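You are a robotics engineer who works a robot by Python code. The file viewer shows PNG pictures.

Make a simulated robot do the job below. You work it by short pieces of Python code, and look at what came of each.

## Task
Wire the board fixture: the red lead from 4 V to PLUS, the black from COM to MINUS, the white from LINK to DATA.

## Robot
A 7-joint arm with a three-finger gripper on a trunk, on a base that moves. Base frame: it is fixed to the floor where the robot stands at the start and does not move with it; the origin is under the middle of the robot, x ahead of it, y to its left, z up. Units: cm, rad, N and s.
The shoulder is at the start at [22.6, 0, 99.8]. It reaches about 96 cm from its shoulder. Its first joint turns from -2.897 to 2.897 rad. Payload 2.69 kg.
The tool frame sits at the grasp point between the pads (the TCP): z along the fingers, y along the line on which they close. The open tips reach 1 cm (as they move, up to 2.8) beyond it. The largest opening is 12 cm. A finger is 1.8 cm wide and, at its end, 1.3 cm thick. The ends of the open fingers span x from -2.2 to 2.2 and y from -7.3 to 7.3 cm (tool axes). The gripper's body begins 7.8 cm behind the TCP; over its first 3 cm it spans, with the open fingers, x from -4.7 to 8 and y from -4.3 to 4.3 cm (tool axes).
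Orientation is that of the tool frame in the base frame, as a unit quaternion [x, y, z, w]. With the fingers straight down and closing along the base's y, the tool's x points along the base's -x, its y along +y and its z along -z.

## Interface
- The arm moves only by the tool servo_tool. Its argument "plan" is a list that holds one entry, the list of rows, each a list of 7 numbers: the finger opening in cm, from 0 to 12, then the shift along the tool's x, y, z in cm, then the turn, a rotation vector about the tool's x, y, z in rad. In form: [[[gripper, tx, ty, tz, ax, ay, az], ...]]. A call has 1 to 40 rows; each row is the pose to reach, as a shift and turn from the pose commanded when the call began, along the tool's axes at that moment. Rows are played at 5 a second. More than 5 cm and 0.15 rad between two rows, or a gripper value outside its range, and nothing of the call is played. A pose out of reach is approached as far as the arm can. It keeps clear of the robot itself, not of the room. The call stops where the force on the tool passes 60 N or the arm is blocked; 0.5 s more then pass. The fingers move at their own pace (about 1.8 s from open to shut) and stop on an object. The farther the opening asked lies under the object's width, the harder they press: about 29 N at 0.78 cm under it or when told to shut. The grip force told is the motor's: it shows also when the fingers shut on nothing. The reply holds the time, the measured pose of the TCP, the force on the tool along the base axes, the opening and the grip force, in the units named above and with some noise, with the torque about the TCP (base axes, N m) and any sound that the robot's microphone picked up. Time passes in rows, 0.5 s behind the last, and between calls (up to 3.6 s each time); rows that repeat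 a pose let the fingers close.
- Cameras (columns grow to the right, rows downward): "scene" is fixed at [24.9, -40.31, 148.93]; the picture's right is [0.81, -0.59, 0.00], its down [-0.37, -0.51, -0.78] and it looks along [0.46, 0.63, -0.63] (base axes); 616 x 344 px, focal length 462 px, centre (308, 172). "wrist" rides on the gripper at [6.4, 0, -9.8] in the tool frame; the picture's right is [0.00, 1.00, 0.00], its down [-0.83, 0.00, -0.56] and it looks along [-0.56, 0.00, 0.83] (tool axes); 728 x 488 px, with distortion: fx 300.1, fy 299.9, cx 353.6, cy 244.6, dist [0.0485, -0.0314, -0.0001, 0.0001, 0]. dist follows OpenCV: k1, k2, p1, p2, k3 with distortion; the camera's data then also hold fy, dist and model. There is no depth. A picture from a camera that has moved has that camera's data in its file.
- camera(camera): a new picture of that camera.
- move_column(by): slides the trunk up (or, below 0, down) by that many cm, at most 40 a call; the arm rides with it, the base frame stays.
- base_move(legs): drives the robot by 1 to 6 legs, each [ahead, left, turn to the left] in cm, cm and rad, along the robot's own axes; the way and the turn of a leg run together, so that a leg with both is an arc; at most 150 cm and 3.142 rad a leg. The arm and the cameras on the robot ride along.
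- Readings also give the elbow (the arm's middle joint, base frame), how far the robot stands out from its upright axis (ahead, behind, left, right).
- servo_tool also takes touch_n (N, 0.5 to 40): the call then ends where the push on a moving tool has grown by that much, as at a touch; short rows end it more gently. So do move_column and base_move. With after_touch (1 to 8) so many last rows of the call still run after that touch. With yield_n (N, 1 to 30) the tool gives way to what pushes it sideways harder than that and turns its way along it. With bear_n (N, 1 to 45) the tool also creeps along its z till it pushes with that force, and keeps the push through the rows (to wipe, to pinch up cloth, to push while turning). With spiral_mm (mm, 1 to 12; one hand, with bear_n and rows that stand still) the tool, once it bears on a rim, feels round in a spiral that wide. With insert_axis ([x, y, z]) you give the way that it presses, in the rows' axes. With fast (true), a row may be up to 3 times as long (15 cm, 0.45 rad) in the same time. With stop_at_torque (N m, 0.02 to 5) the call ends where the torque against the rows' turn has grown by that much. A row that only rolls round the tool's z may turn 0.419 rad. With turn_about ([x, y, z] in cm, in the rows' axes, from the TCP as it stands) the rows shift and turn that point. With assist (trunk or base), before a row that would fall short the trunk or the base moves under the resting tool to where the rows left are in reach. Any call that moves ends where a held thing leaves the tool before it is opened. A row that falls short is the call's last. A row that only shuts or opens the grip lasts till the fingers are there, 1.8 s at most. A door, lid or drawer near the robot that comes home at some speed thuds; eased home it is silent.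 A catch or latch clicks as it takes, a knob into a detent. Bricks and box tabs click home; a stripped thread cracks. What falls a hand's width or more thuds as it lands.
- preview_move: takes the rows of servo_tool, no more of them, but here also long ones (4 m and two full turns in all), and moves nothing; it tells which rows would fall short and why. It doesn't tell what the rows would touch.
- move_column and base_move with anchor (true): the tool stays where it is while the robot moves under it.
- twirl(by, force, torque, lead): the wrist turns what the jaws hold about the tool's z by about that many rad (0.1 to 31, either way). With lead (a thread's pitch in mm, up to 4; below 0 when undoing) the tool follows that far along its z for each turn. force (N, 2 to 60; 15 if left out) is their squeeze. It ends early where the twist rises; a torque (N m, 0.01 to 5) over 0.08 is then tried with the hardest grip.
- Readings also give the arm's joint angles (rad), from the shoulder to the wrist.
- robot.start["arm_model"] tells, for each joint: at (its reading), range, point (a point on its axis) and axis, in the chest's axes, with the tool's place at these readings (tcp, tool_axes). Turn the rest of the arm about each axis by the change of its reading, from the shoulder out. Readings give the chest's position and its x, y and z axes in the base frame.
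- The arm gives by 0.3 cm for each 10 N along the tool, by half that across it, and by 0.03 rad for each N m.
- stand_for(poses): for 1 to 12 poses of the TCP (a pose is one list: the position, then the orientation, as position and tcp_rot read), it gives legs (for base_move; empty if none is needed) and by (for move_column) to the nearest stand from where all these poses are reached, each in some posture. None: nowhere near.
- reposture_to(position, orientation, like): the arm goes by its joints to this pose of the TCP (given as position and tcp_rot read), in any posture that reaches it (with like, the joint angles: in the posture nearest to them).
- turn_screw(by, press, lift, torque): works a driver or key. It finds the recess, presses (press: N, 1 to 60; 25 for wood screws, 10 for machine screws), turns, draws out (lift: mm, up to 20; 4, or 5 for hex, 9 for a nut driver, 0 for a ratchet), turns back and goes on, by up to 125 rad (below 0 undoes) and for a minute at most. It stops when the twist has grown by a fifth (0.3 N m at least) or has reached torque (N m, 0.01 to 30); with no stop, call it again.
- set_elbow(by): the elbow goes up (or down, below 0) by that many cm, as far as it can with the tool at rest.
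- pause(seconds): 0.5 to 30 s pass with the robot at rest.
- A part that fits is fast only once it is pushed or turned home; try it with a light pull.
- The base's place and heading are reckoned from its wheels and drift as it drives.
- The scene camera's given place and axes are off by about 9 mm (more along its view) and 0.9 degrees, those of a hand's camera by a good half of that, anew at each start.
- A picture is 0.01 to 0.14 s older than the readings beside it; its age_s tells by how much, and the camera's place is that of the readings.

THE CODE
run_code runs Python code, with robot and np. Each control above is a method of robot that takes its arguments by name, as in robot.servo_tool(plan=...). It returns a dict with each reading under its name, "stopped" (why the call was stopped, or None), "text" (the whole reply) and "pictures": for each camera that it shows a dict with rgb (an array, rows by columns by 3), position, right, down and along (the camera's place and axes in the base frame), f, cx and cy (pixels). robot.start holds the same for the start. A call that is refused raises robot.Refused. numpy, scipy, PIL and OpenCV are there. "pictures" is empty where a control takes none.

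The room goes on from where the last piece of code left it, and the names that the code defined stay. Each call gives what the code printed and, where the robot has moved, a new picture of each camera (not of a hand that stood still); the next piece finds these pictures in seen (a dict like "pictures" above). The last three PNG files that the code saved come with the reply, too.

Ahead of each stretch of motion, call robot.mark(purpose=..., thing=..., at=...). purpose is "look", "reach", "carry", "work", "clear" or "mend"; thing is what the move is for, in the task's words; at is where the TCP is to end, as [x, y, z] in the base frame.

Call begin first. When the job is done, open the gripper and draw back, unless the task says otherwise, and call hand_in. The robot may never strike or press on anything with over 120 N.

Request:
begin()

```text
The code runs in /workdir/runs/start0.
t: 0.0
position: [46.77, 16.94, 105.33]
tcp_rot: [-0.001, 1.0, 0.0, 0.0]
force: [0.1, 0.3, 0.1]
ft_torque: [-0.02, 0.03, 0.01]
finger_gap: 11.99
gripper_force: 0.0
joint angles: [-1.801, 1.923, 0.862, 2.119, -2.279, -1.92, -0.578]
elbow: [17.76, 32.82, 114.4]
trunk travel left (down, up): [-57.5, 3.8]
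robot x, y, heading: [-0.15, -0.3, -0.0]
stands out: [51.8, 30.6, 40.5, 30.6]
chest position: [12.62, 0.02, 99.82]
chest axes: [[1.0, 0.0, 0.0], [0.0, 1.0, 0.0], [0.0, 0.0, 1.0]]
at 0 s; pictures: scene, wrist
```

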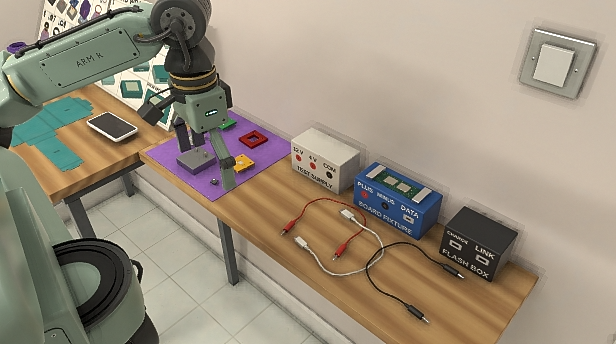

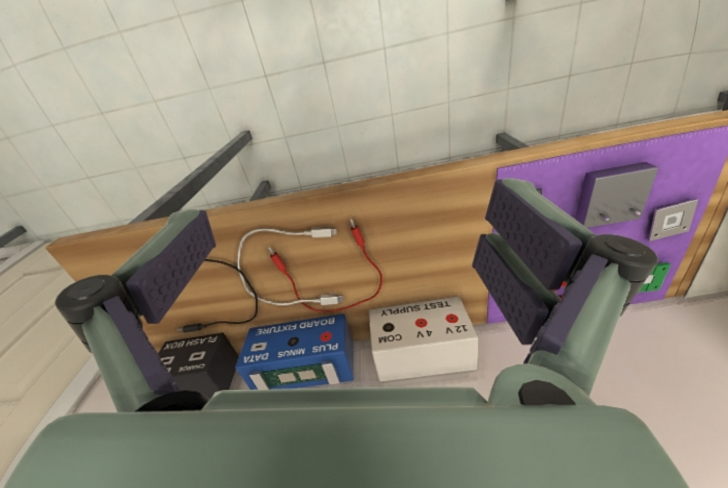

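```python
import numpy as np, cv2
from PIL import Image
s=robot.start
for k,v in s.items():
    if k=='pictures':
        for c,p in v.items():
            print(c,{a:(b if a!='rgb' else b.shape) for a,b in p.items()})
    else: print(k,v)
def save(img,name,box=None,sc=3):
    if box: img=img[box[1]:box[3],box[0]:box[2]]
    Image.fromarray(cv2.resize(img,None,fx=sc,fy=sc,interpolation=cv2.INTER_CUBIC)).save(name)
save(s['pictures']['scene']['rgb'],'a.png',(260,110,560,344),5)
save(s['pictures']['wrist']['rgb'],'b.png',(140,190,500,410),4)
```

```text
stopped None
text t: 0.0
position: [46.77, 16.94, 105.33]
tcp_rot: [-0.001, 1.0, 0.0, 0.0]
force: [0.1, 0.3, 0.1]
ft_torque: [-0.02, 0.03, 0.01]
finger_gap: 11.99
gripper_force: 0.0
joint angles: [-1.801, 1.923, 0.862, 2.119, -2.279, -1.92, -0.578]
elbow: [17.76, 32.82, 114.4]
trunk travel left (down, up): [-57.5, 3.8]
robot x, y, heading: [-0.15, -0.3, -0.0]
stands out: [51.8, 30.6, 40.5, 30.6]
chest position: [12.62, 0.02, 99.82]
chest axes: [[1.0, 0.0, 0.0], [0.0, 1.0, 0.0], [0.0, 0.0, 1.0]]
t 0.0
position [46.77, 16.94, 105.33]
tcp_rot [-0.001, 1.0, 0.0, 0.0]
force [0.1, 0.3, 0.1]
ft_torque [-0.02, 0.03, 0.01]
finger_gap 11.99
gripper_force 0.0
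joint angles [-1.801, 1.923, 0.862, 2.119, -2.279, -1.92, -0.578]
elbow [17.76, 32.82, 114.4]
trunk travel left (down, up) [-57.5, 3.8]
robot x, y, heading [-0.15, -0.3, -0.0]
stands out [51.8, 30.6, 40.5, 30.6]
chest position [12.62, 0.02, 99.82]
chest axes [[1.0, 0.0, 0.0], [0.0, 1.0, 0.0], [0.0, 0.0, 1.0]]
scene {'position': array([ 24.9 , -40.31, 148.93]), 'right': array([ 0.8101, -0.5862,  0.    ]), 'down': array([-0.3669, -0.5071, -0.7799]), 'along': array([ 0.4572,  0.6318, -0.6259]), 'f': 462.2, 'cx': 308.0, 'cy': 172.0, 'age_s': 0.071, 'rgb': (344, 616, 3)}
wrist {'position': array([ 40.63,  16.89, 115.19]), 'right': array([-5.6e-03,  1.0e+00, -5.0e-04]), 'down': array([0.8309, 0.005 , 0.5563]), 'along': array([ 0.5563,  0.0027, -0.8309]), 'f': 300.1, 'cx': 353.6, 'cy': 244.6, 'fy': 299.9, 'dist': array([ 0.0485, -0.0314, -0.0001,  0.0001,  0.    ]), 'model': 'radial', 'age_s': 0.017, 'rgb': (488, 728, 3)}
arm_model {'at': [-1.8017, 1.92248, 0.86254, 2.11813, -2.27992, -1.91969, -0.57788], 'range': [[-2.86234, 2.86234], [-1.15192, 2.16421], [-2.56563, 2.56563], [0.03491, 2.56563], [-2.86234, 2.86234], [-2.00713, 2.00713], [-3.00197, 3.00197]], 'point': [[10.0, 0.0, 10.0], [10.0, 0.0, 0.0], [7.68, 9.87, 3.72], [5.06, 32.74, 14.56], [14.93, 29.5, 20.66], [34.19, 16.93, 29.04], [34.19, 16.93, 22.04]], 'axis': [[0.0, 0.0, -1.0], [0.9735, 0.2288, 0.0], [-0.2148, 0.9139, 0.3446], [0.5733, 0.4036, -0.713], [0.787, -0.5134, 0.3422], [-0.5464, -0.8375, -0.0002], [0.0004, 0.0, -1.0]], 'slides': [False, False, False, False, False, False, False], 'tcp': [34.2, 16.93, 5.5], 'tool_axes': [[-1.0, 0.0001, -0.0004], [0.0001, 1.0, 0.0], [0.0004, 0.0, -1.0]]}
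at 0 s; pictures: a.png, b.png
```

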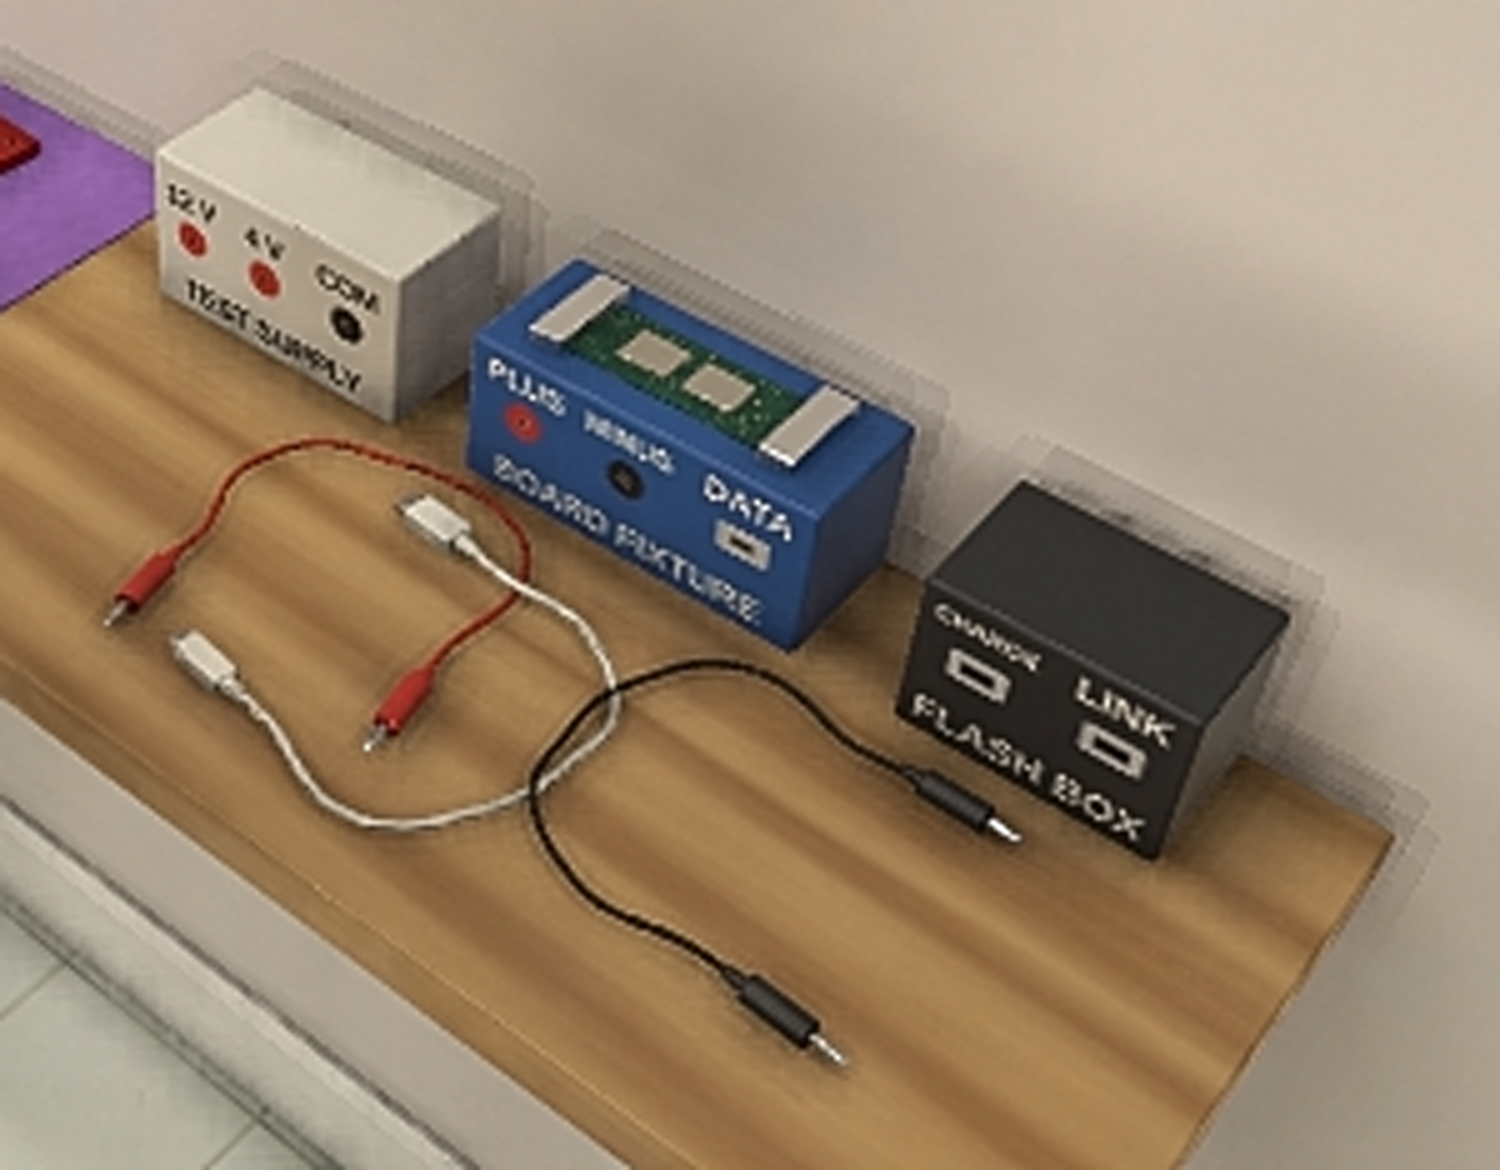

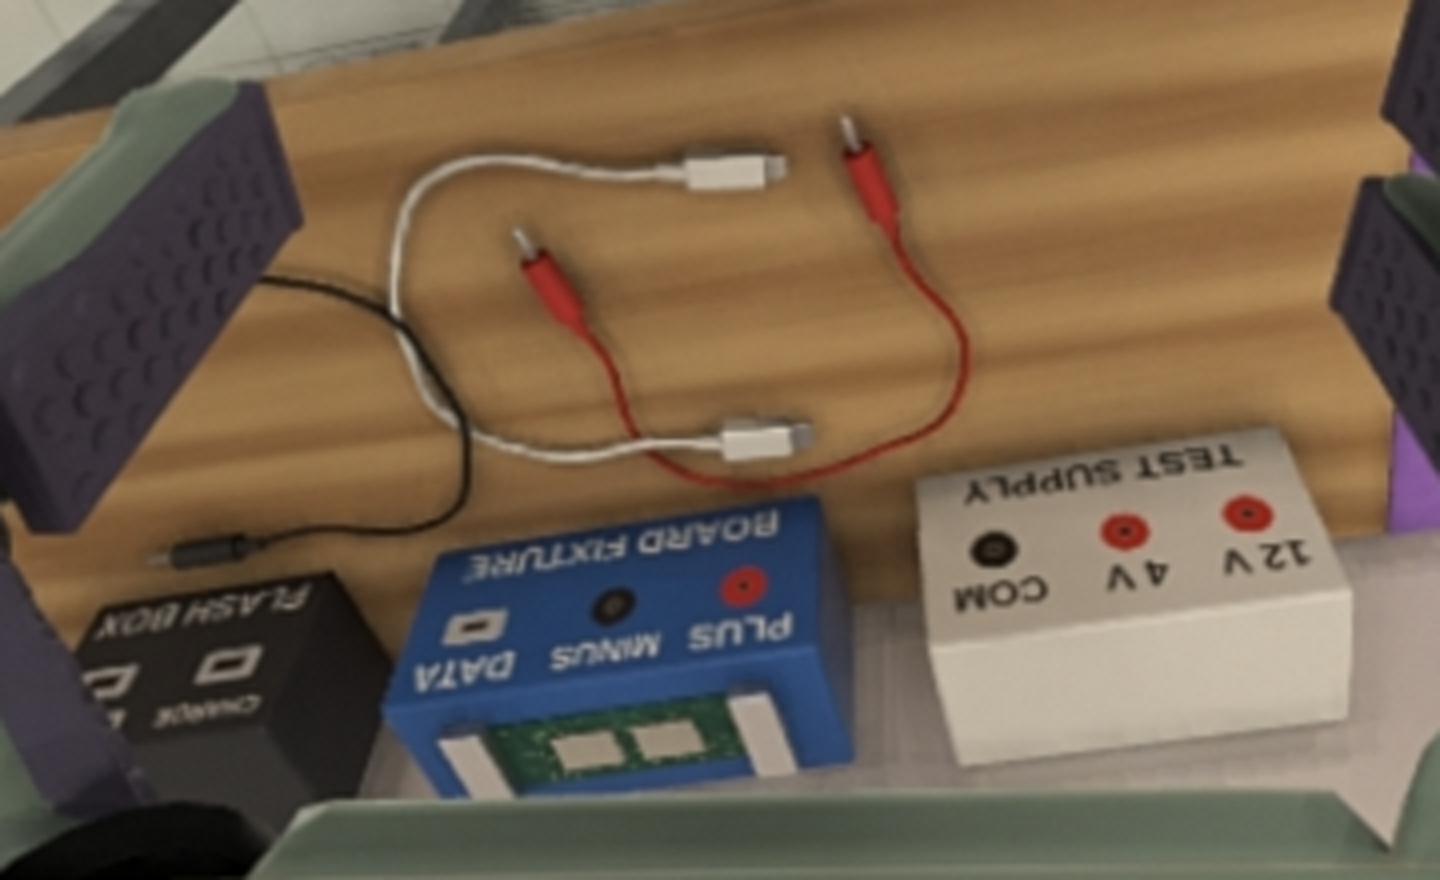

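```python
from scipy.spatial.transform import Rotation as Rot
np.set_printoptions(precision=3,suppress=True,linewidth=150)
def ray(p,u,v):
    f=p['f'];fy=p.get('fy',f)
    if 'dist' in p:
        K=np.array([[f,0,p['cx']],[0,fy,p['cy']],[0,0,1.]])
        x,y=cv2.undistortPointsIter(np.array([[[u,v]]],float),K,np.array(p['dist']),None,None,(3,50,1e-9))[0,0]
    else: x,y=(u-p['cx'])/f,(v-p['cy'])/fy
    d=np.array(p['along'])+x*np.array(p['right'])+y*np.array(p['down'])
    return np.array(p['position']),d/np.linalg.norm(d)
def proj(p,X):
    d=np.array(X,float)-p['position']
    x,y,z=d@p['right'],d@p['down'],d@p['along']
    x=x/z;y=y/z
    if 'dist' in p:
        k1,k2,p1,p2,k3=p['dist'];r2=x*x+y*y;k=1+k1*r2+k2*r2*r2
        x,y=x*k+2*p1*x*y+p2*(r2+2*x*x),y*k+p1*(r2+2*y*y)+2*p2*x*y
    return np.array([p['cx']+p['f']*x,p['cy']+p.get('fy',p['f'])*y]).T
def tri(rs):
    A=np.zeros((3,3));b=np.zeros(3)
    for o,d in rs:
        M=np.eye(3)-np.outer(d,d);A+=M;b+=M@o
    X=np.linalg.solve(A,b)
    return X,[round(float(np.linalg.norm(np.cross(X-o,d))),2) for o,d in rs]
def onz(r,z):
    o,d=r;return o+d*(z-o[2])/d[2]
S0=s['pictures']['scene'];W0=s['pictures']['wrist']
pts={'12V':((192,240),(1247,514)),'4V':((264,280),(1124,531)),'COM':((346,325),(994,549)),'PLUS':((522,423),(743,586)),'MINUS':((624,480),(613,607)),'DATA':((742,546),(475,627)),'CHARGE':((977,675),(229,665)),
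'rA tip':((109,622),(846,118)),'rB tip':((367,747),(518,231)),'wA tip':((173,638),(786,167)),'wB tip':((398,504),(812,436)),'kA tip':((1020,838),(152,559)),
'supTL':((159,152),(1352,592)),'supTR':((398,281),(932,648)),'supBL':((163,294),(1277,428)),'supBR':((394,422),(917,481)),'fixTR':((817,521),(384,708)),'fixBR':((791,649),(438,554)),'fixBL':((468,465),(820,496)),'flBL':((897,713),(333,571))}
obs0={}
for k,(a,b) in pts.items():
    ua=(260+(a[0]+.5)/5-.5,110+(a[1]+.5)/5-.5);ub=(140+(b[0]+.5)/4-.5,190+(b[1]+.5)/4-.5)
    obs0[k]=(ua,ub)
    print(k,*tri([ray(S0,*ua),ray(W0,*ub)]))
```

```text
12V [73.944 31.28  84.09 ] [0.37, 0.37]
4V [74.948 26.928 84.027] [0.39, 0.39]
COM [76.025 22.177 83.984] [0.4, 0.4]
PLUS [78.094 12.595 83.989] [0.45, 0.45]
MINUS [79.207  7.459 84.017] [0.51, 0.51]
DATA [80.433  1.883 83.964] [0.53, 0.53]
CHARGE [82.583 -8.276 84.054] [0.55, 0.55]
rA tip [59.746 16.619 79.608] [0.5, 0.5]
rB tip [64.146  5.05  79.87 ] [0.56, 0.56]
wA tip [61.592 14.527 79.483] [0.64, 0.64]
wB tip [73.793 15.169 79.914] [0.67, 0.67]
kA tip [ 80.929 -12.732  80.107] [0.52, 0.52]
supTL [73.843 33.813 87.682] [0.34, 0.34]
supTR [76.735 19.638 87.805] [0.42, 0.42]
supBL [73.917 33.71  79.441] [0.48, 0.48]
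supBR [76.893 19.494 79.668] [0.41, 0.41]
fixTR [81.154 -0.816 87.037] [0.51, 0.51]
fixBR [81.176 -0.906 79.784] [0.44, 0.44]
fixBL [77.911 15.472 79.51 ] [0.45, 0.45]
flBL [82.252 -5.651 79.668] [0.52, 0.52]
at 0 s; pictures: none, as the robot has not moved
```

```python
def ortho(p,z,x0=52,x1=92,y0=-22,y1=38,sc=24):
    xs=np.arange(x1,x0,-1/sc);ys=np.arange(y1,y0,-1/sc)
    Y,X=np.meshgrid(ys,xs)
    P=np.stack([X.ravel(),Y.ravel(),np.full(X.size,z)],1)
    uv=proj(p,P).reshape(X.shape+(2,)).astype(np.float32)
    im=cv2.remap(p['rgb'],uv[...,0],uv[...,1],cv2.INTER_CUBIC)
    im=np.ascontiguousarray(im)
    for x in range(int(np.ceil(x0/5)*5),int(x1)+1,5):
        r=int((x1-x)*sc);cv2.line(im,(0,r),(14,r),(0,255,255),1);cv2.putText(im,str(x),(16,r+4),0,.45,(0,255,255),1)
        for y in range(int(np.ceil(y0/5)*5),int(y1)+1,5):
            cv2.drawMarker(im,(int((y1-y)*sc),r),(0,255,255),cv2.MARKER_CROSS,6,1)
    for y in range(int(np.ceil(y0/5)*5),int(y1)+1,5):
        c=int((y1-y)*sc);cv2.putText(im,str(y),(c-8,14),0,.45,(0,255,255),1)
    return im
Image.fromarray(ortho(S0,79.9)).save('a.png');Image.fromarray(ortho(W0,79.9)).save('b.png')
def wl(pl): return np.array([onz(ray(W0,140+(a+.5)/4-.5,190+(b+.5)/4-.5),79.8) for a,b in pl])
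def sl(pl): return np.array([onz(ray(S0,260+(a+.5)/5-.5,110+(b+.5)/5-.5),79.8) for a,b in pl])
red=wl([(885,222),(905,265),(950,315),(966,360),(950,410),(900,445),(830,470),(760,485),(690,475),(640,440),(615,390),(600,350),(575,318)])
wh=wl([(686,173),(610,175),(510,160),(450,167),(408,205),(396,280),(405,360),(440,410),(500,447),(570,459),(650,445),(722,443)])
bk=sl([(920,780),(850,738),(790,685),(715,662),(620,688),(560,745),(533,800),(555,860),(610,910),(690,945),(745,985)])
for n,c in (('red',red),('white',wh),('black',bk)): print(n,np.linalg.norm(np.diff(c,axis=0),axis=1).sum(),c[0],c[-1])
```

```text
red 31.00968116907644 [64.408 18.039 79.8  ] [68.809  6.515 79.8  ]
white 32.462265163566826 [62.408 11.125 79.8  ] [75.219 11.652 79.8  ]
black 31.727348933982686 [79.63  -8.813 79.8  ] [ 67.583 -11.416  79.8  ]
at 0 s; pictures: a.png, b.png
```

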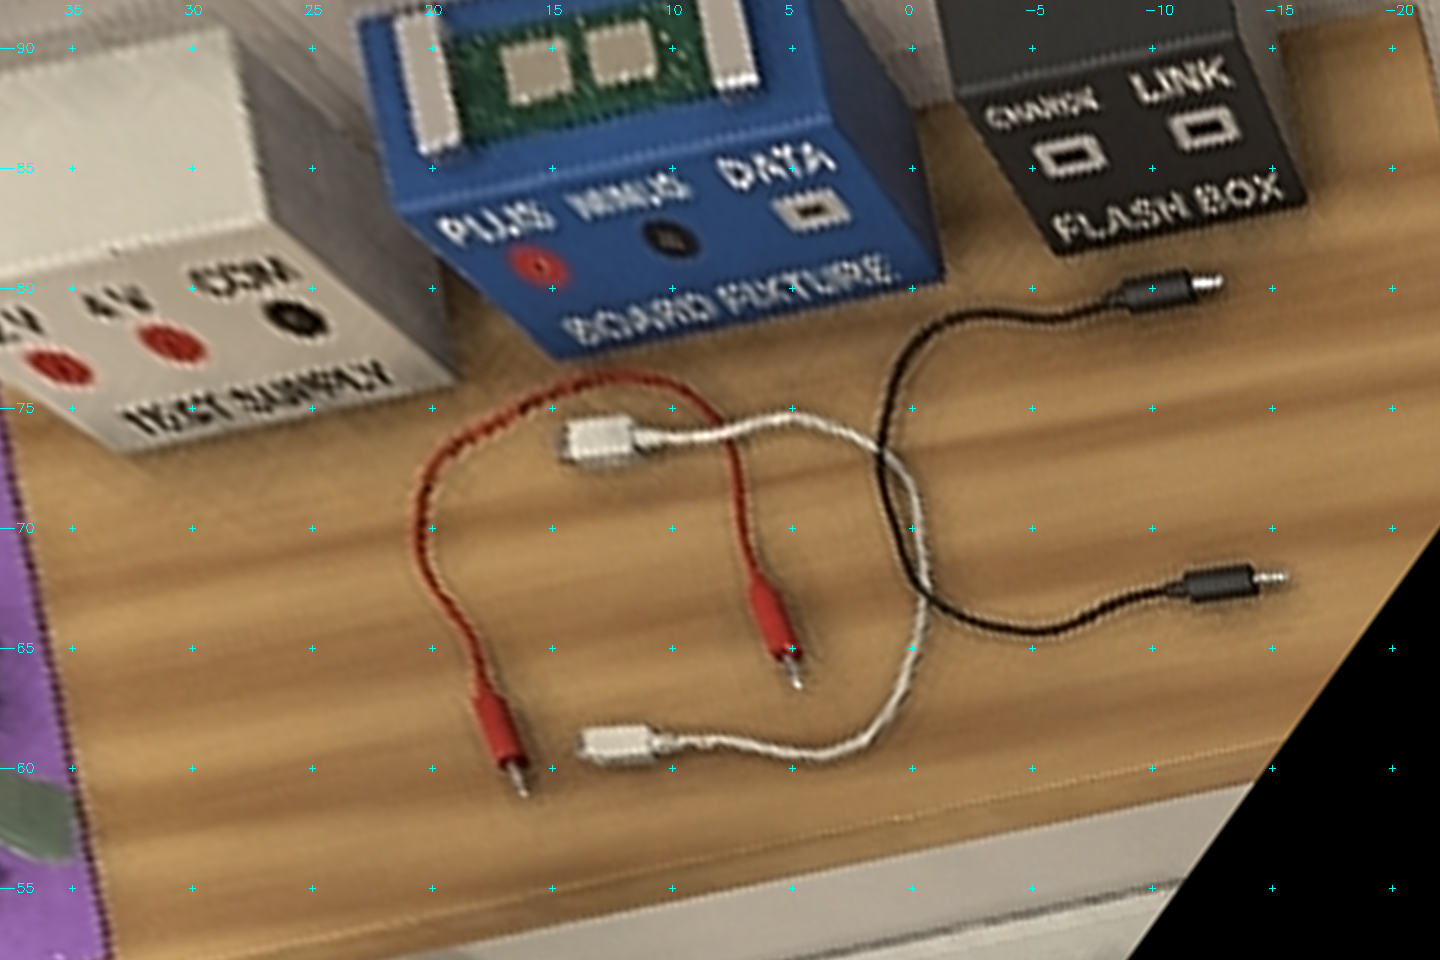

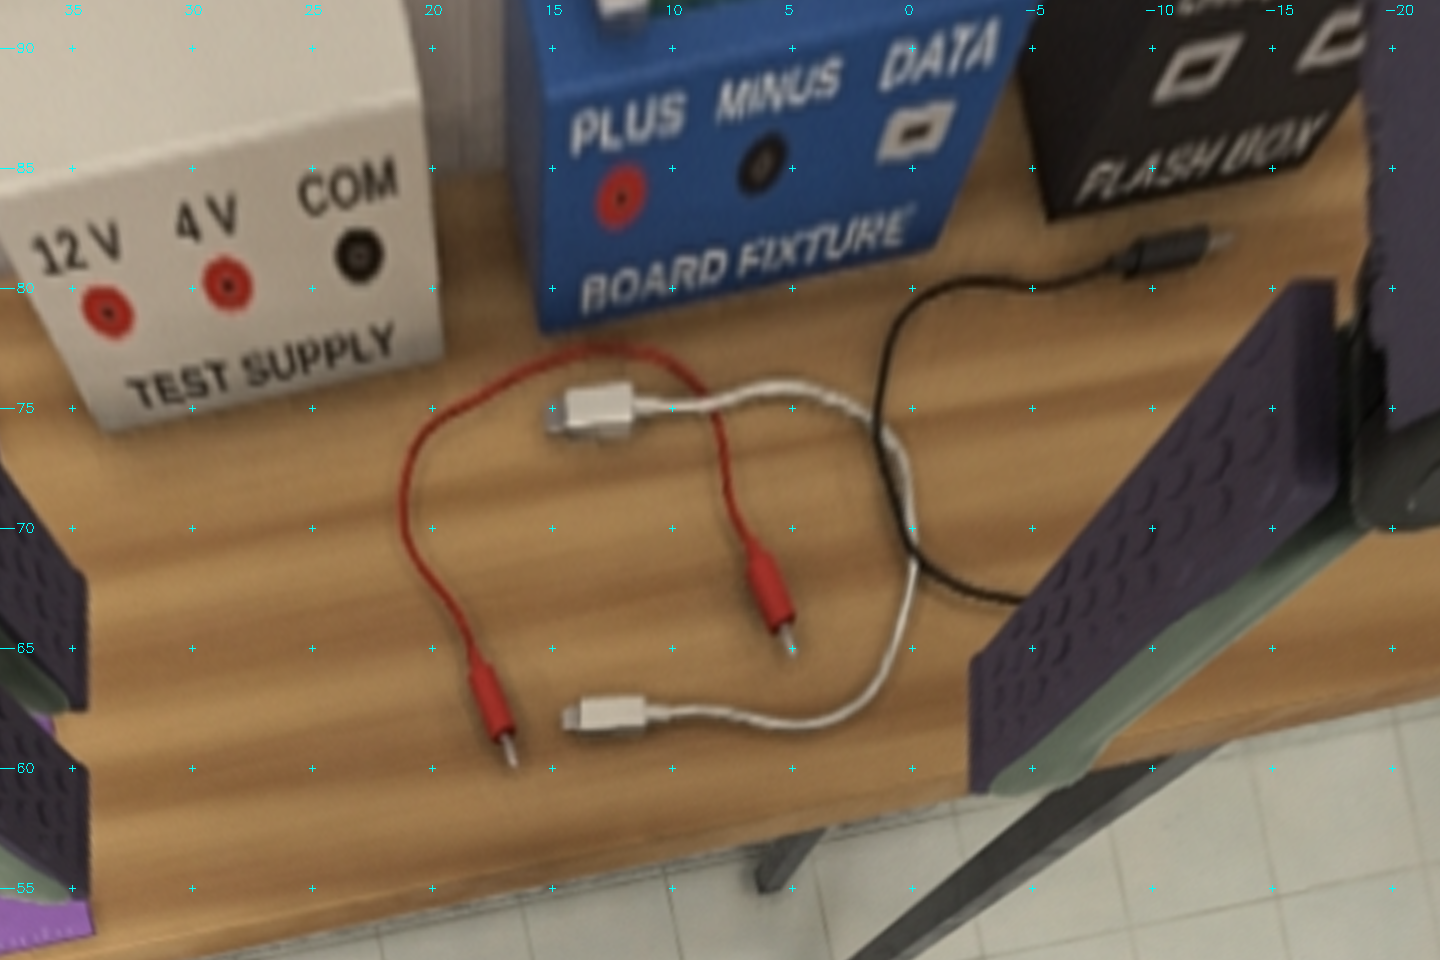

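```python
R0=Rot.from_quat([0,1,0,0])
def ori(yaw,pitch=0,roll=0):
    # yaw: heading (deg) of the tool's -x; pitch>0 lifts the plug's nose; roll about the plug's axis
    return Rot.from_euler('z',yaw,degrees=True)*Rot.from_euler('y',-pitch,degrees=True)*Rot.from_euler('x',roll,degrees=True)*R0
def ypr(R):
    a=(R*R0.inv()).as_euler('ZYX',degrees=True);return np.array([a[0],-a[1],a[2]])
ST={'last':s,'p':np.array(s['position'],float),'R':Rot.from_quat(s['tcp_rot']),'g':12.0,'ypr':np.array([0.,0,0])}
LOG=[]
def rows_for(way,step=3.0,rstep=0.14):
    # way: list of (pos,(yaw,pitch,roll),gap); smooth path through them
    from scipy.interpolate import PchipInterpolator
    K=[np.r_[ST['p'],ST['ypr'],ST['g']]]+[np.r_[p,a,g] for p,a,g in way]
    K=np.array(K,float)
    d=np.array([max(np.linalg.norm(b[:3]-a[:3])/step,np.radians(np.linalg.norm(b[3:6]-a[3:6]))/rstep,0.5) for a,b in zip(K[:-1],K[1:])])
    t=np.r_[0,np.cumsum(d)];f=PchipInterpolator(t,K)
    n=int(np.ceil(t[-1]))
    while True:
        Q=f(np.linspace(0,t[-1],n+1))
        dr=max((ori(*a[3:6]).inv()*ori(*b[3:6])).magnitude() for a,b in zip(Q[:-1],Q[1:]))
        if dr<0.145 and np.linalg.norm(np.diff(Q[:,:3],axis=0),axis=1).max()<min(4.8,step*1.5): break
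        n+=1
    return Q[1:]
def rel(Q):
    Ri=ST['R'].inv()
    return [[float(np.clip(q[6],0,12))]+[float(x) for x in Ri.apply(q[:3]-ST['p'])]+[float(x) for x in (Ri*ori(*q[3:6])).as_rotvec()] for q in Q]
def brief(r):
    print('t',r['t'],'pos',r['position'],'ypr',ypr(Rot.from_quat(r['tcp_rot'])),'F',r['force'],'T',r['ft_torque'],'gap',r['finger_gap'],'gf',r['gripper_force'],'stopped',r['stopped'])
def sync(r):
    ST['p']=np.array(r['position'],float);ST['R']=Rot.from_quat(r['tcp_rot'])
    a=ypr(ST['R']);a[0]+=360*np.round((ST['ypr'][0]-a[0])/360);ST['ypr']=a
def play(Q,full=False,**kw):
    r=robot.servo_tool(plan=[rel(Q)],**kw)
    ST['last']=r;LOG.append(r);q=Q[-1]
    ST['p']=q[:3].copy();ST['ypr']=q[3:6].copy();ST['R']=ori(*q[3:6]);ST['g']=q[6]
    if r['stopped'] or 'bear_n' in kw or 'yield_n' in kw: sync(r)
    if full or r['stopped']: print(r['text'])
    else: brief(r)
    return r
def go(way,step=3.0,hold=0,full=False,**kw):
    Q=rows_for(way,step)
    if hold: Q=np.vstack([Q]+[Q[-1]]*hold)
    return play(Q,full,**kw)
def prev(way):
    Q=rows_for(way,6,0.14)
    idx=np.unique(np.linspace(0,len(Q)-1,min(len(Q),40)).round().astype(int))
    print(robot.preview_move(plan=[rel(Q[idx])])['text'])
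prev([((58,12,97),(-40,0,0),6),((66.6,5.8,89),(-160,0,0),3),((66.6,5.8,82.3),(-160,0,0),3),((66,10,92),(-130,0,0),0),((66,25,90),(0,0,0),0),((72.5,26.4,86.2),(12,0,0),0)])
```

```text
every row is in reach
at 0 s; pictures: scene, wrist
```

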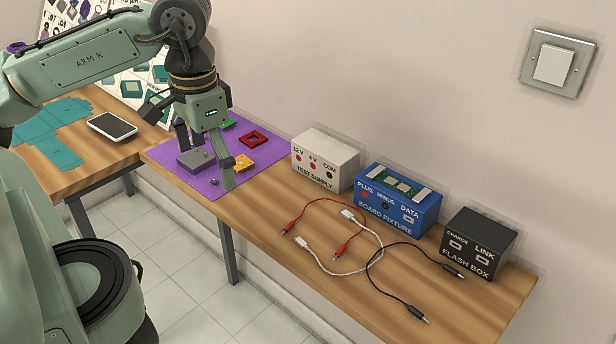

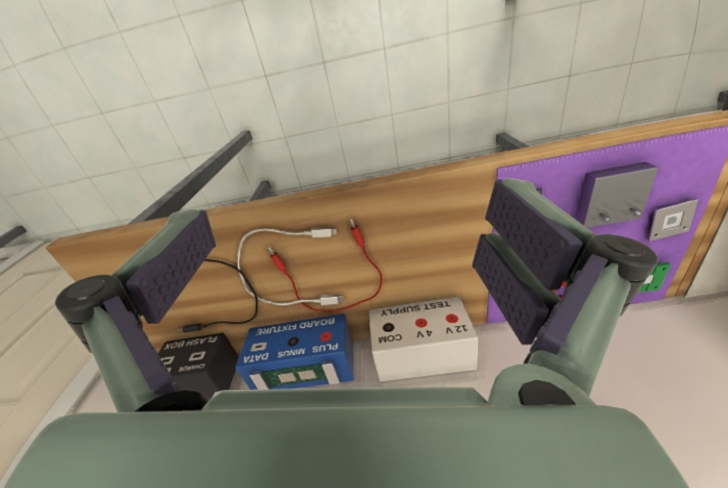

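```python
VIEWS=[]
def keep(name,r=None):
    r=robot.camera(camera='wrist');p=r['pictures']['wrist']
    VIEWS.append({'name':name,'p':p,'r':r});return p
VIEWS.append({'name':'start','p':W0,'r':s})
robot.mark(purpose='reach',thing='red lead',at=[66.6,5.8,82.3])
r=go([((61,9,95),(-25,0,0),12)])
p=keep('in1');print({k:v for k,v in p.items() if k!='rgb'});print(VIEWS[-1]['r']['text'])
save(p['rgb'],'a.png',None,2)
```

```text
t 1.9 pos [60.99, 8.9, 94.88] ypr [-24.957  -0.298   0.286] F [0.8, -0.5, 0.0] T [-0.03, -0.01, 0.0] gap 11.99 gf 0.0 stopped None
{'position': array([ 55.41,  11.46, 104.74]), 'right': array([0.419, 0.908, 0.006]), 'down': array([ 0.756, -0.352,  0.552]), 'along': array([ 0.503, -0.227, -0.834]), 'f': 300.1, 'cx': 353.6, 'cy': 244.6, 'fy': 299.9, 'dist': array([ 0.049, -0.031, -0.   ,  0.   ,  0.   ]), 'model': 'radial', 'age_s': 0.018}
taken
at 2 s; pictures: scene, wrist, a.png
```

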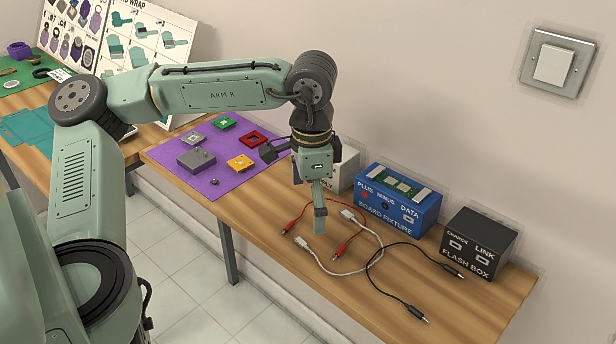

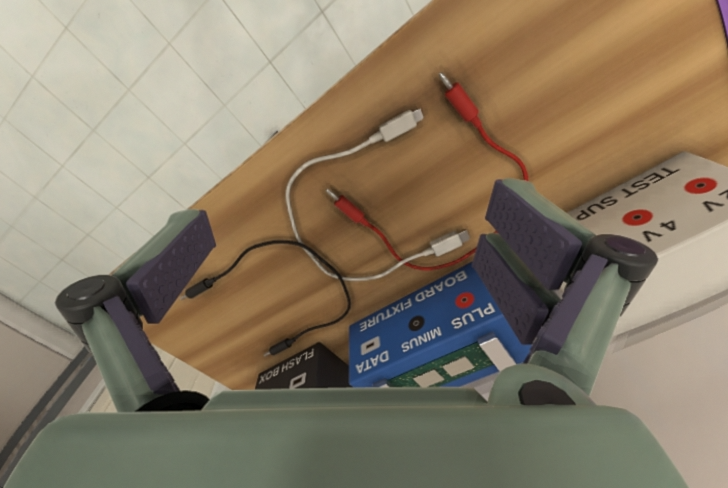

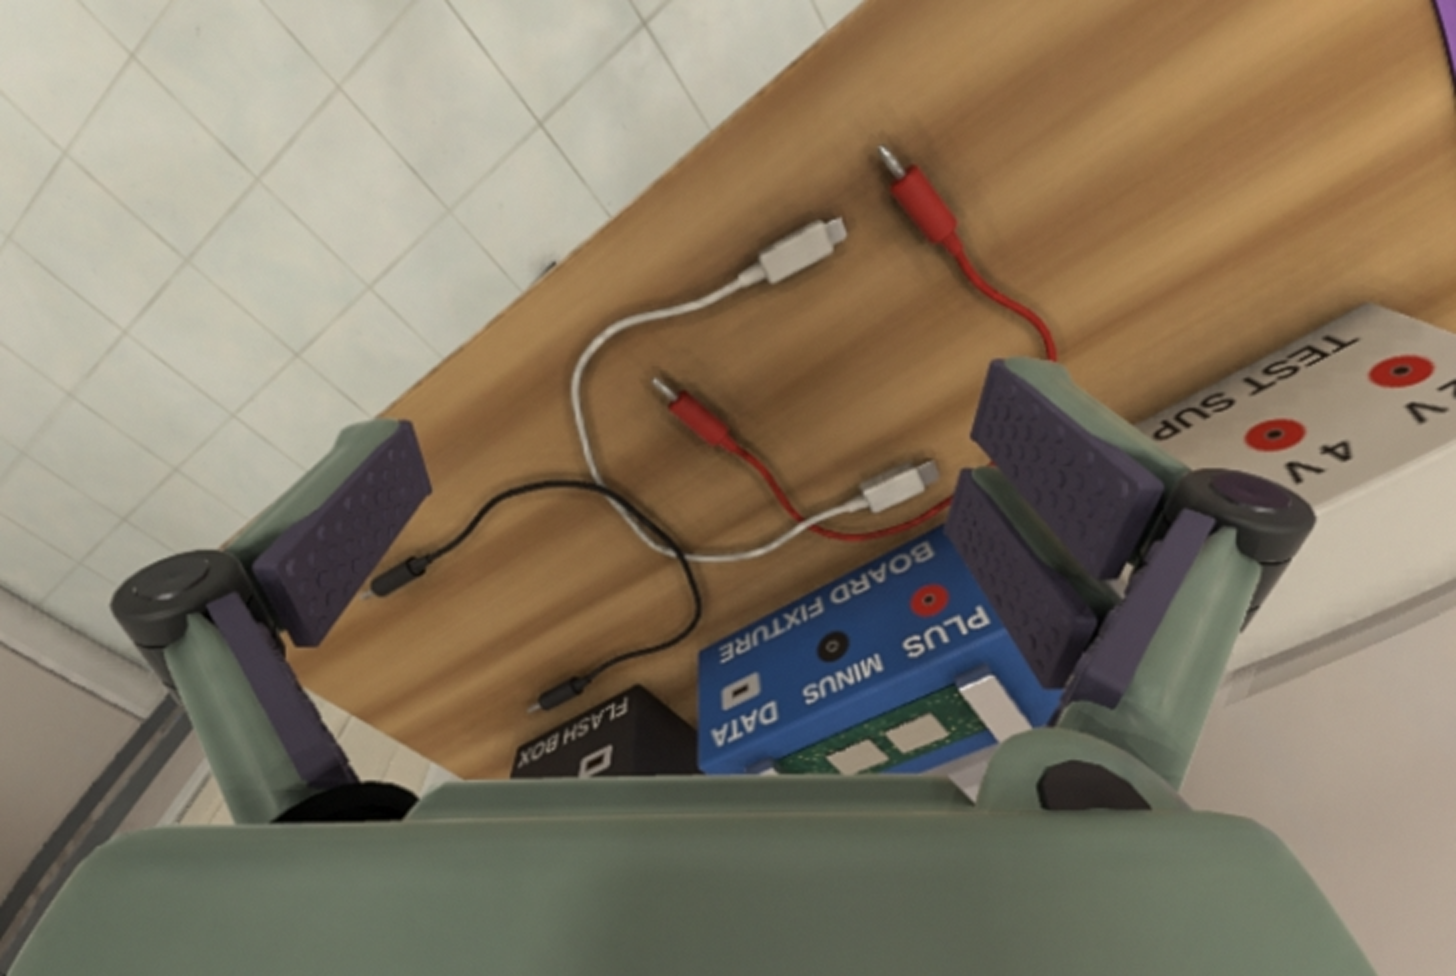

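```python
VIEWS[-1]['r']=r
def keep(name):
    p=robot.camera(camera='wrist')['pictures']['wrist']
    VIEWS.append({'name':name,'p':p,'r':ST['last']});return p
r=go([((64.5,7,92),(-95,0,0),8)])
p=keep('in2');save(p['rgb'],'a.png',None,2)
r=go([((66.9,6.0,87.5),(-160,0,0),3)],hold=1)
p=keep('in3');save(p['rgb'],'b.png',None,2)
print(r['text'])
```

```text
t 4.2 pos [64.57, 7.04, 92.06] ypr [-95.19  -0.     0.  ] F [-0.1, 0.2, 0.0] T [0.02, -0.02, -0.03] gap 7.96 gf 0.0 stopped None
t 6.6 pos [66.99, 5.96, 87.51] ypr [-160.303    0.133    0.093] F [0.2, -0.4, -0.3] T [-0.01, -0.02, -0.01] gap 2.95 gf 0.0 stopped None
t: 6.6
position: [66.99, 5.96, 87.51]
tcp_rot: [0.985, 0.171, -0.001, 0.001]
force: [0.2, -0.4, -0.3]
ft_torque: [-0.01, -0.02, -0.01]
finger_gap: 2.95
gripper_force: 0.0
joint angles: [-1.122, 1.681, 1.353, 1.957, -1.759, -1.728, 1.936]
elbow: [41.17, 30.61, 104.92]
joints allow a turn about the tool's z of: [1.047, -5.061]
trunk travel left (down, up): [-57.5, 3.8]
robot x, y, heading: [-0.15, -0.3, -0.0]
stands out: [75.5, 30.6, 37.3, 30.6]
chest position: [12.58, -0.15, 99.96]
chest axes: [[1.0, 0.0, 0.0], [0.0, 1.0, 0.0], [0.0, 0.0, 1.0]]
at 7 s; pictures: scene, wrist, a.png, b.png
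```

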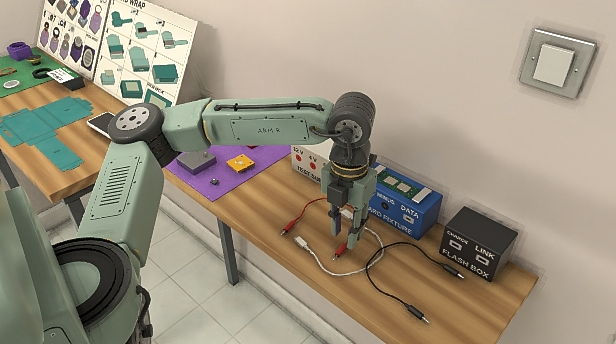

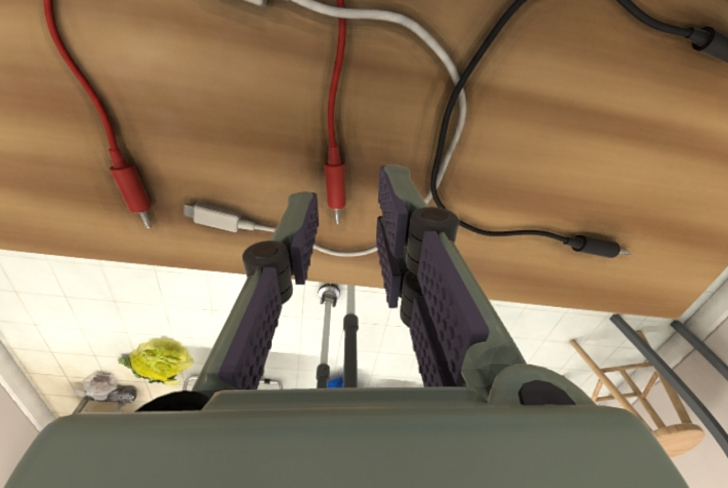

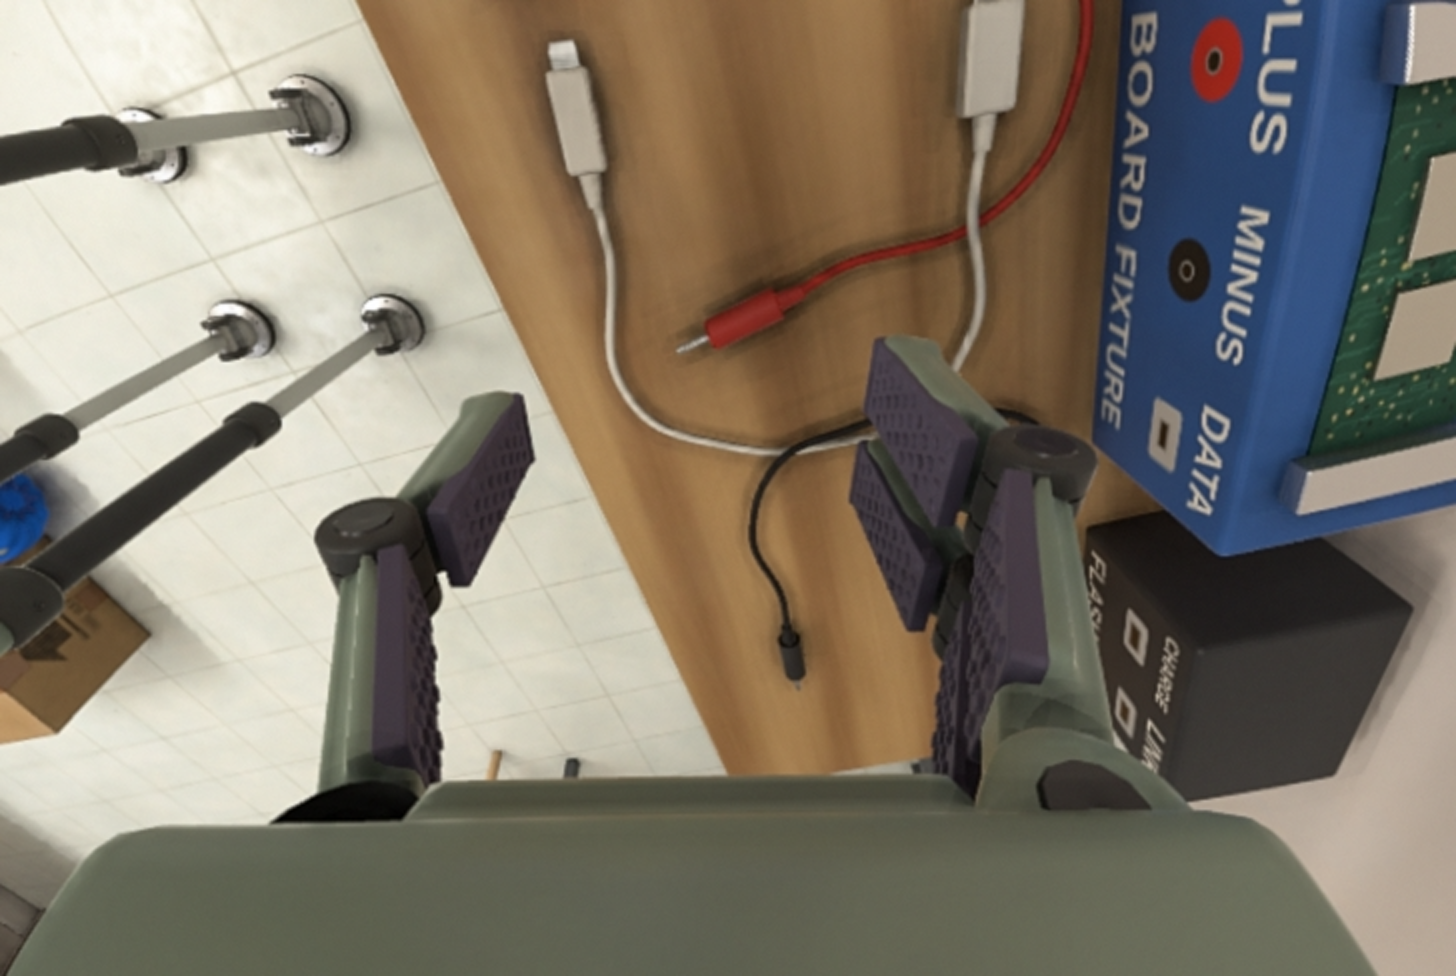

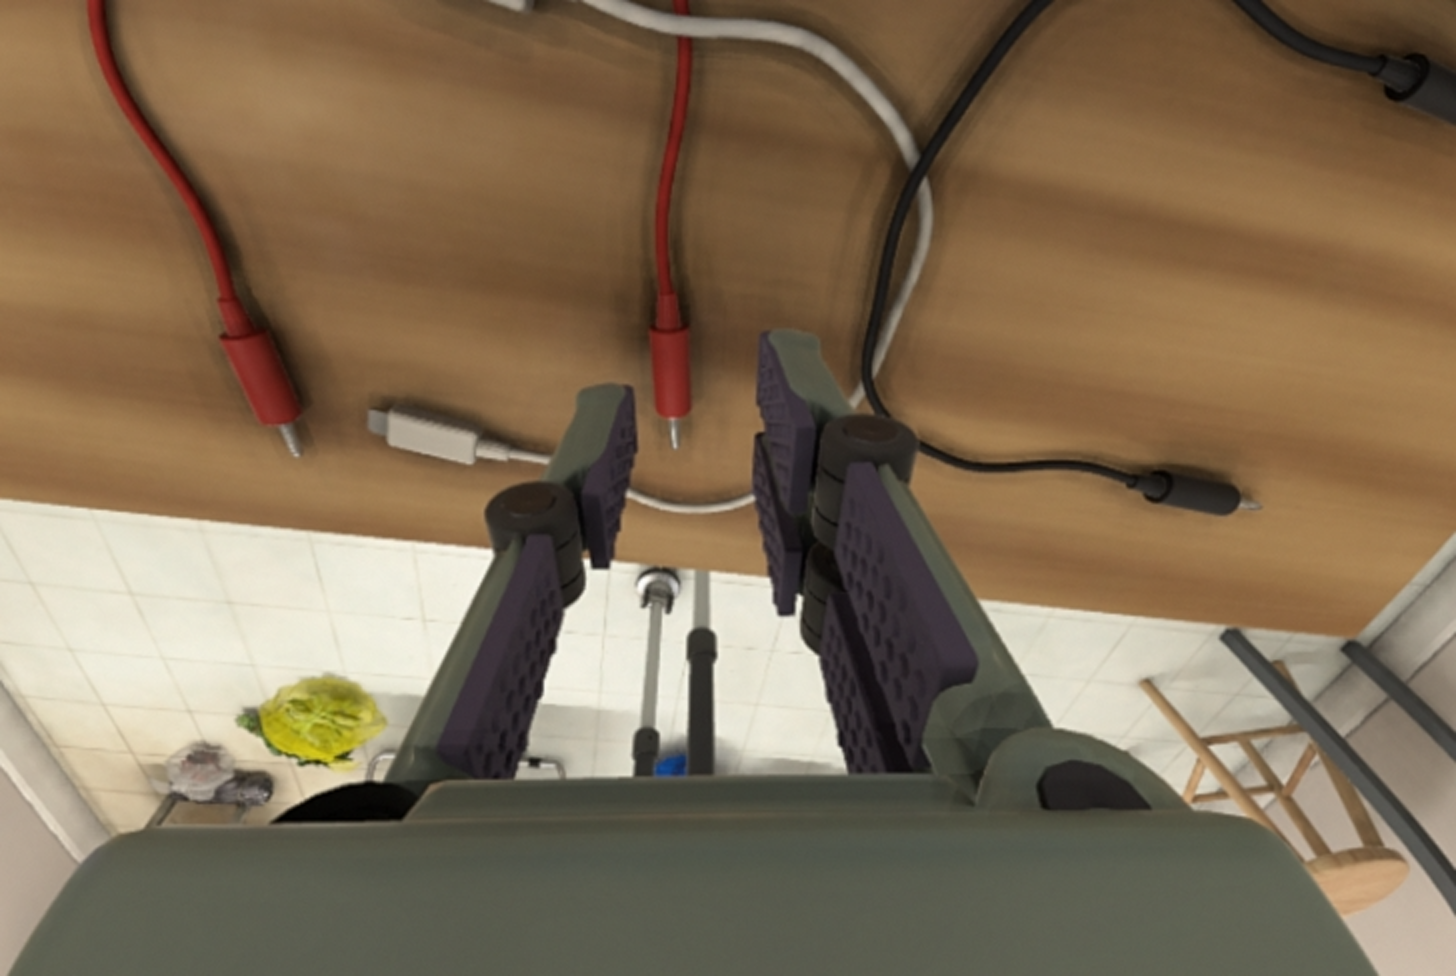

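```python
from scipy.optimize import least_squares
def h2(a,sc=2,o=(0,0)): return (o[0]+(a[0]+.5)/sc-.5,o[1]+(a[1]+.5)/sc-.5)
OBS=[] # (view, name, uv, sigma)
for k,(ua,ub) in obs0.items():
    OBS.append(('scene',k,ua,0.5));OBS.append(('start',k,ub,0.5))
OBS.append(('scene','LINK',h2((1111,750),5,(260,110)),0.5));OBS.append(('scene','kB tip',h2((845,1062),5,(260,110)),0.5))
def add(v,d,sc=2,o=(0,0),sig=0.6):
    for k,a in d.items(): OBS.append((v,k,h2(a,sc,o),sig))
add('in1',{'12V':(1401,371),'4V':(1274,434),'PLUS':(929,600),'MINUS':(832,646),'DATA':(740,691),'rA tip':(883,148),'rB tip':(655,379),'wA tip':(843,227),'wB tip':(936,469),'kA tip':(530,711),'fixBR':(699,656),'flBL':(639,686),'supBL':(1367,304),'CHARGE':(596,763)})
add('in2',{'PLUS':(1214,61),'MINUS':(1187,270),'DATA':(1163,436),'CHARGE':(1135,637),'LINK':(1125,716),'rB tip':(679,350),'wA tip':(562,42),'kB tip':(798,689),'fixBR':(1093,446),'fixTR':(1222,555),'flBL':(1087,528)})
add('in3',{'rA tip':(297,455),'rB tip':(675,447),'wA tip':(369,420),'kB tip':(1260,506)})
def camR(p):
    M=np.array([p['right'],p['down'],p['along']]).T
    return Rot.from_matrix(M)
def corr(p,e,e2=None):
    # e: shift and turn in the camera's own axes
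    R=camR(p);q=dict(p)
    if e2 is not None: e=e+e2
    q['position']=np.array(p['position'])+R.apply(e[:3]);M=(R*Rot.from_rotvec(e[3:])).as_matrix()
    q['right'],q['down'],q['along']=M.T;return q
CAL={'w':np.zeros(6),'s':np.zeros(6)};PT={}
def BA(show=True,extra=None):
    V={v['name']:v['p'] for v in VIEWS};vn=[n for n in V if any(o[0]==n for o in OBS)]
    names=sorted({o[1] for o in OBS if sum(q[1]==o[1] for q in OBS)>1})
    ob=[o for o in OBS if o[1] in names]
    X0=[tri([ray(S0 if o[0]=='scene' else V[o[0]],*o[2]) for o in ob if o[1]==n])[0] for n in names]
    x0=np.r_[np.zeros(12+6*len(vn)),np.ravel(X0)]
    def un(x):
        C={n:corr(V[n],x[:6],x[12+6*i:18+6*i]) for i,n in enumerate(vn)};C['scene']=corr(S0,x[6:12])
        return C,dict(zip(names,x[12+6*len(vn):].reshape(-1,3)))
    def res(x):
        C,P=un(x)
        r=[(proj(C[v],P[n])-uv)/sg for v,n,uv,sg in ob]
        r+= [x[:3]/0.35,x[3:6]/0.006,x[6:9]/0.7,x[9:12]/0.01,(x[12:12+6*len(vn)].reshape(-1,6)/[.04,.04,.04,.0015,.0015,.0015]).ravel()]
        if extra: r.append(np.array(extra(P,x)))
        return np.concatenate(r)
    o=least_squares(res,x0,loss='soft_l1',f_scale=2);C,P=un(o.x)
    cov=np.linalg.inv(o.jac.T@o.jac);sd=np.sqrt(np.diag(cov))
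    CAL['w']=o.x[:6];CAL['s']=o.x[6:12];PT.update(P)
    print('wrist',o.x[:3],np.degrees(o.x[3:6]),'+-',sd[:3],np.degrees(sd[3:6]));print('scene',o.x[6:9],np.degrees(o.x[9:12]))
    e=np.array([np.linalg.norm(proj(C[v],P[n])-uv) for v,n,uv,sg in ob]);print('rms',np.sqrt((e**2).mean()),[(ob[i][:2],round(e[i],1)) for i in np.argsort(-e)[:5]])
    if show:
        for i,n in enumerate(names): print(n,P[n],sd[12+6*len(vn)+3*i:][:3])
    return C
C=BA()
for v in VIEWS:
    R=Rot.from_quat(v['r']['tcp_rot']);print(v['name'],R.inv().apply(v['p']['position']-np.array(v['r']['position'])),R.inv().apply(v['p']['along']),R.inv().apply(v['p']['right']))
```

```text
wrist [ 0.099 -0.223 -0.223] [0.318 0.553 0.688] +- [0.076 0.213 0.294] [0.15  0.161 0.256]
scene [ 0.276 -0.282  0.809] [ 0.234 -0.145  0.556]
rms 0.3637781756281033 [(('scene', 'wB tip'), np.float64(1.4)), (('scene', 'wA tip'), np.float64(0.9)), (('in1', 'fixBR'), np.float64(0.7)), (('in1', 'rB tip'), np.float64(0.7)), (('start', 'fixBR'), np.float64(0.7))]
12V [74.434 32.114 83.772] [0.215 0.181 0.41 ]
4V [75.297 27.621 83.767] [0.211 0.165 0.415]
CHARGE [82.348 -7.787 83.772] [0.159 0.147 0.393]
COM [76.27  22.764 83.783] [0.218 0.144 0.425]
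DATA [80.316  2.329 83.784] [0.138 0.117 0.395]
LINK [ 83.307 -13.123  83.904] [0.178 0.174 0.397]
MINUS [79.226  7.929 83.78 ] [0.137 0.107 0.401]
PLUS [78.215 13.097 83.774] [0.142 0.105 0.408]
fixBL [77.966 16.026 79.362] [0.198 0.131 0.431]
fixBR [80.911 -0.401 79.71 ] [0.145 0.125 0.41 ]
fixTR [81.059 -0.422 86.91 ] [0.145 0.132 0.386]
flBL [81.985 -5.108 79.462] [0.155 0.138 0.408]
kA tip [ 80.601 -12.174  79.888] [0.178 0.153 0.408]
kB tip [ 68.362 -14.8    79.828] [0.122 0.146 0.389]
rA tip [59.612 17.14  79.877] [0.074 0.07  0.374]
rB tip [63.936  5.618 79.922] [0.048 0.047 0.381]
supBL [74.314 34.611 79.233] [0.234 0.201 0.432]
supBR [77.016 20.084 79.501] [0.212 0.14  0.437]
supTL [74.53  34.767 87.285] [0.3   0.216 0.448]
supTR [76.989 20.146 87.624] [0.206 0.136 0.408]
wA tip [61.564 15.101 79.674] [0.065 0.061 0.377]
wB tip [73.899 15.757 79.917] [0.191 0.103 0.44 ]
start [ 6.14  -0.038 -9.86 ] [-0.556  0.002  0.831] [0.004 1.    0.001]
in1 [ 6.19   0.016 -9.828] [-0.556  0.003  0.831] [ 0.004  1.    -0.001]
in2 [ 6.344  0.086 -9.88 ] [-0.554  0.006  0.832] [ 0.006  1.    -0.003]
in3 [ 6.507 -0.005 -9.695] [-0.556  0.003  0.831] [ 0.005  1.    -0.001]
at 7 s; pictures: none, as the robot has not moved
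```

```python
Wt={'position':np.array([6.33,0,-9.82]),'right':np.array([0.005,1,-0.001]),'along':np.array([-0.556,0.003,0.831]),'f':300.1,'fy':299.9,'cx':353.6,'cy':244.6,'dist':W0['dist']}
Wt['down']=np.cross(Wt['along'],Wt['right'])
def onplane(r,ax,val):
    o,d=r;return o+d*(val-o[ax])/d[ax]
Wc=corr(Wt,CAL['w']);print(Wc['position'])
for g,a,b in ((12,(410,421),(993,361)),(8,(523,394),(880,338)),(3,(632,386),(762,333))):
    print(g,onplane(ray(Wc,*h2(a)),0,0.9),onplane(ray(Wc,*h2(b)),0,2.2))
c=C['in3']
pp={'tip':(675,447),'front':(673,412),'rear':(669,328),'relief':(667,295),'L':(652,370),'R':(690,370)}
for k,a in pp.items(): print(k,onz(ray(c,*h2(a)),79.92))
rr=robot.camera(camera='wrist');print(rr.keys())
for i in range(5):
    p=robot.camera(camera='wrist')['pictures']['wrist'];print(p['position'],p['along'],p['right'])
save(p['rgb'],'a.png',(280,120,420,260),8)
```

```text
[ 6.64   0.098 -9.881]
12 [ 0.9   -5.894  1.476] [2.2   5.85  1.314]
8 [ 0.9   -3.898  2.805] [2.2   3.998 2.696]
3 [ 0.9   -1.471  3.233] [2.2   1.496 3.085]
tip [63.949  5.627 79.92 ]
front [65.146  6.08  79.92 ]
rear [67.695  7.02  79.92 ]
relief [68.581  7.359 79.92 ]
L [66.283  7.117 79.92 ]
R [66.666  6.023 79.92 ]
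dict_keys(['stopped', 'text', 'taken', 'pictures'])
[73.13  8.18 97.19] [-0.524 -0.193 -0.83 ] [ 0.341 -0.94   0.003]
[73.13  8.18 97.19] [-0.524 -0.193 -0.83 ] [ 0.341 -0.94   0.003]
[73.13  8.18 97.19] [-0.524 -0.193 -0.83 ] [ 0.341 -0.94   0.003]
[73.13  8.18 97.19] [-0.524 -0.193 -0.83 ] [ 0.341 -0.94   0.003]
[73.13  8.18 97.19] [-0.524 -0.193 -0.83 ] [ 0.341 -0.94   0.003]
at 7 s; pictures: a.png
```

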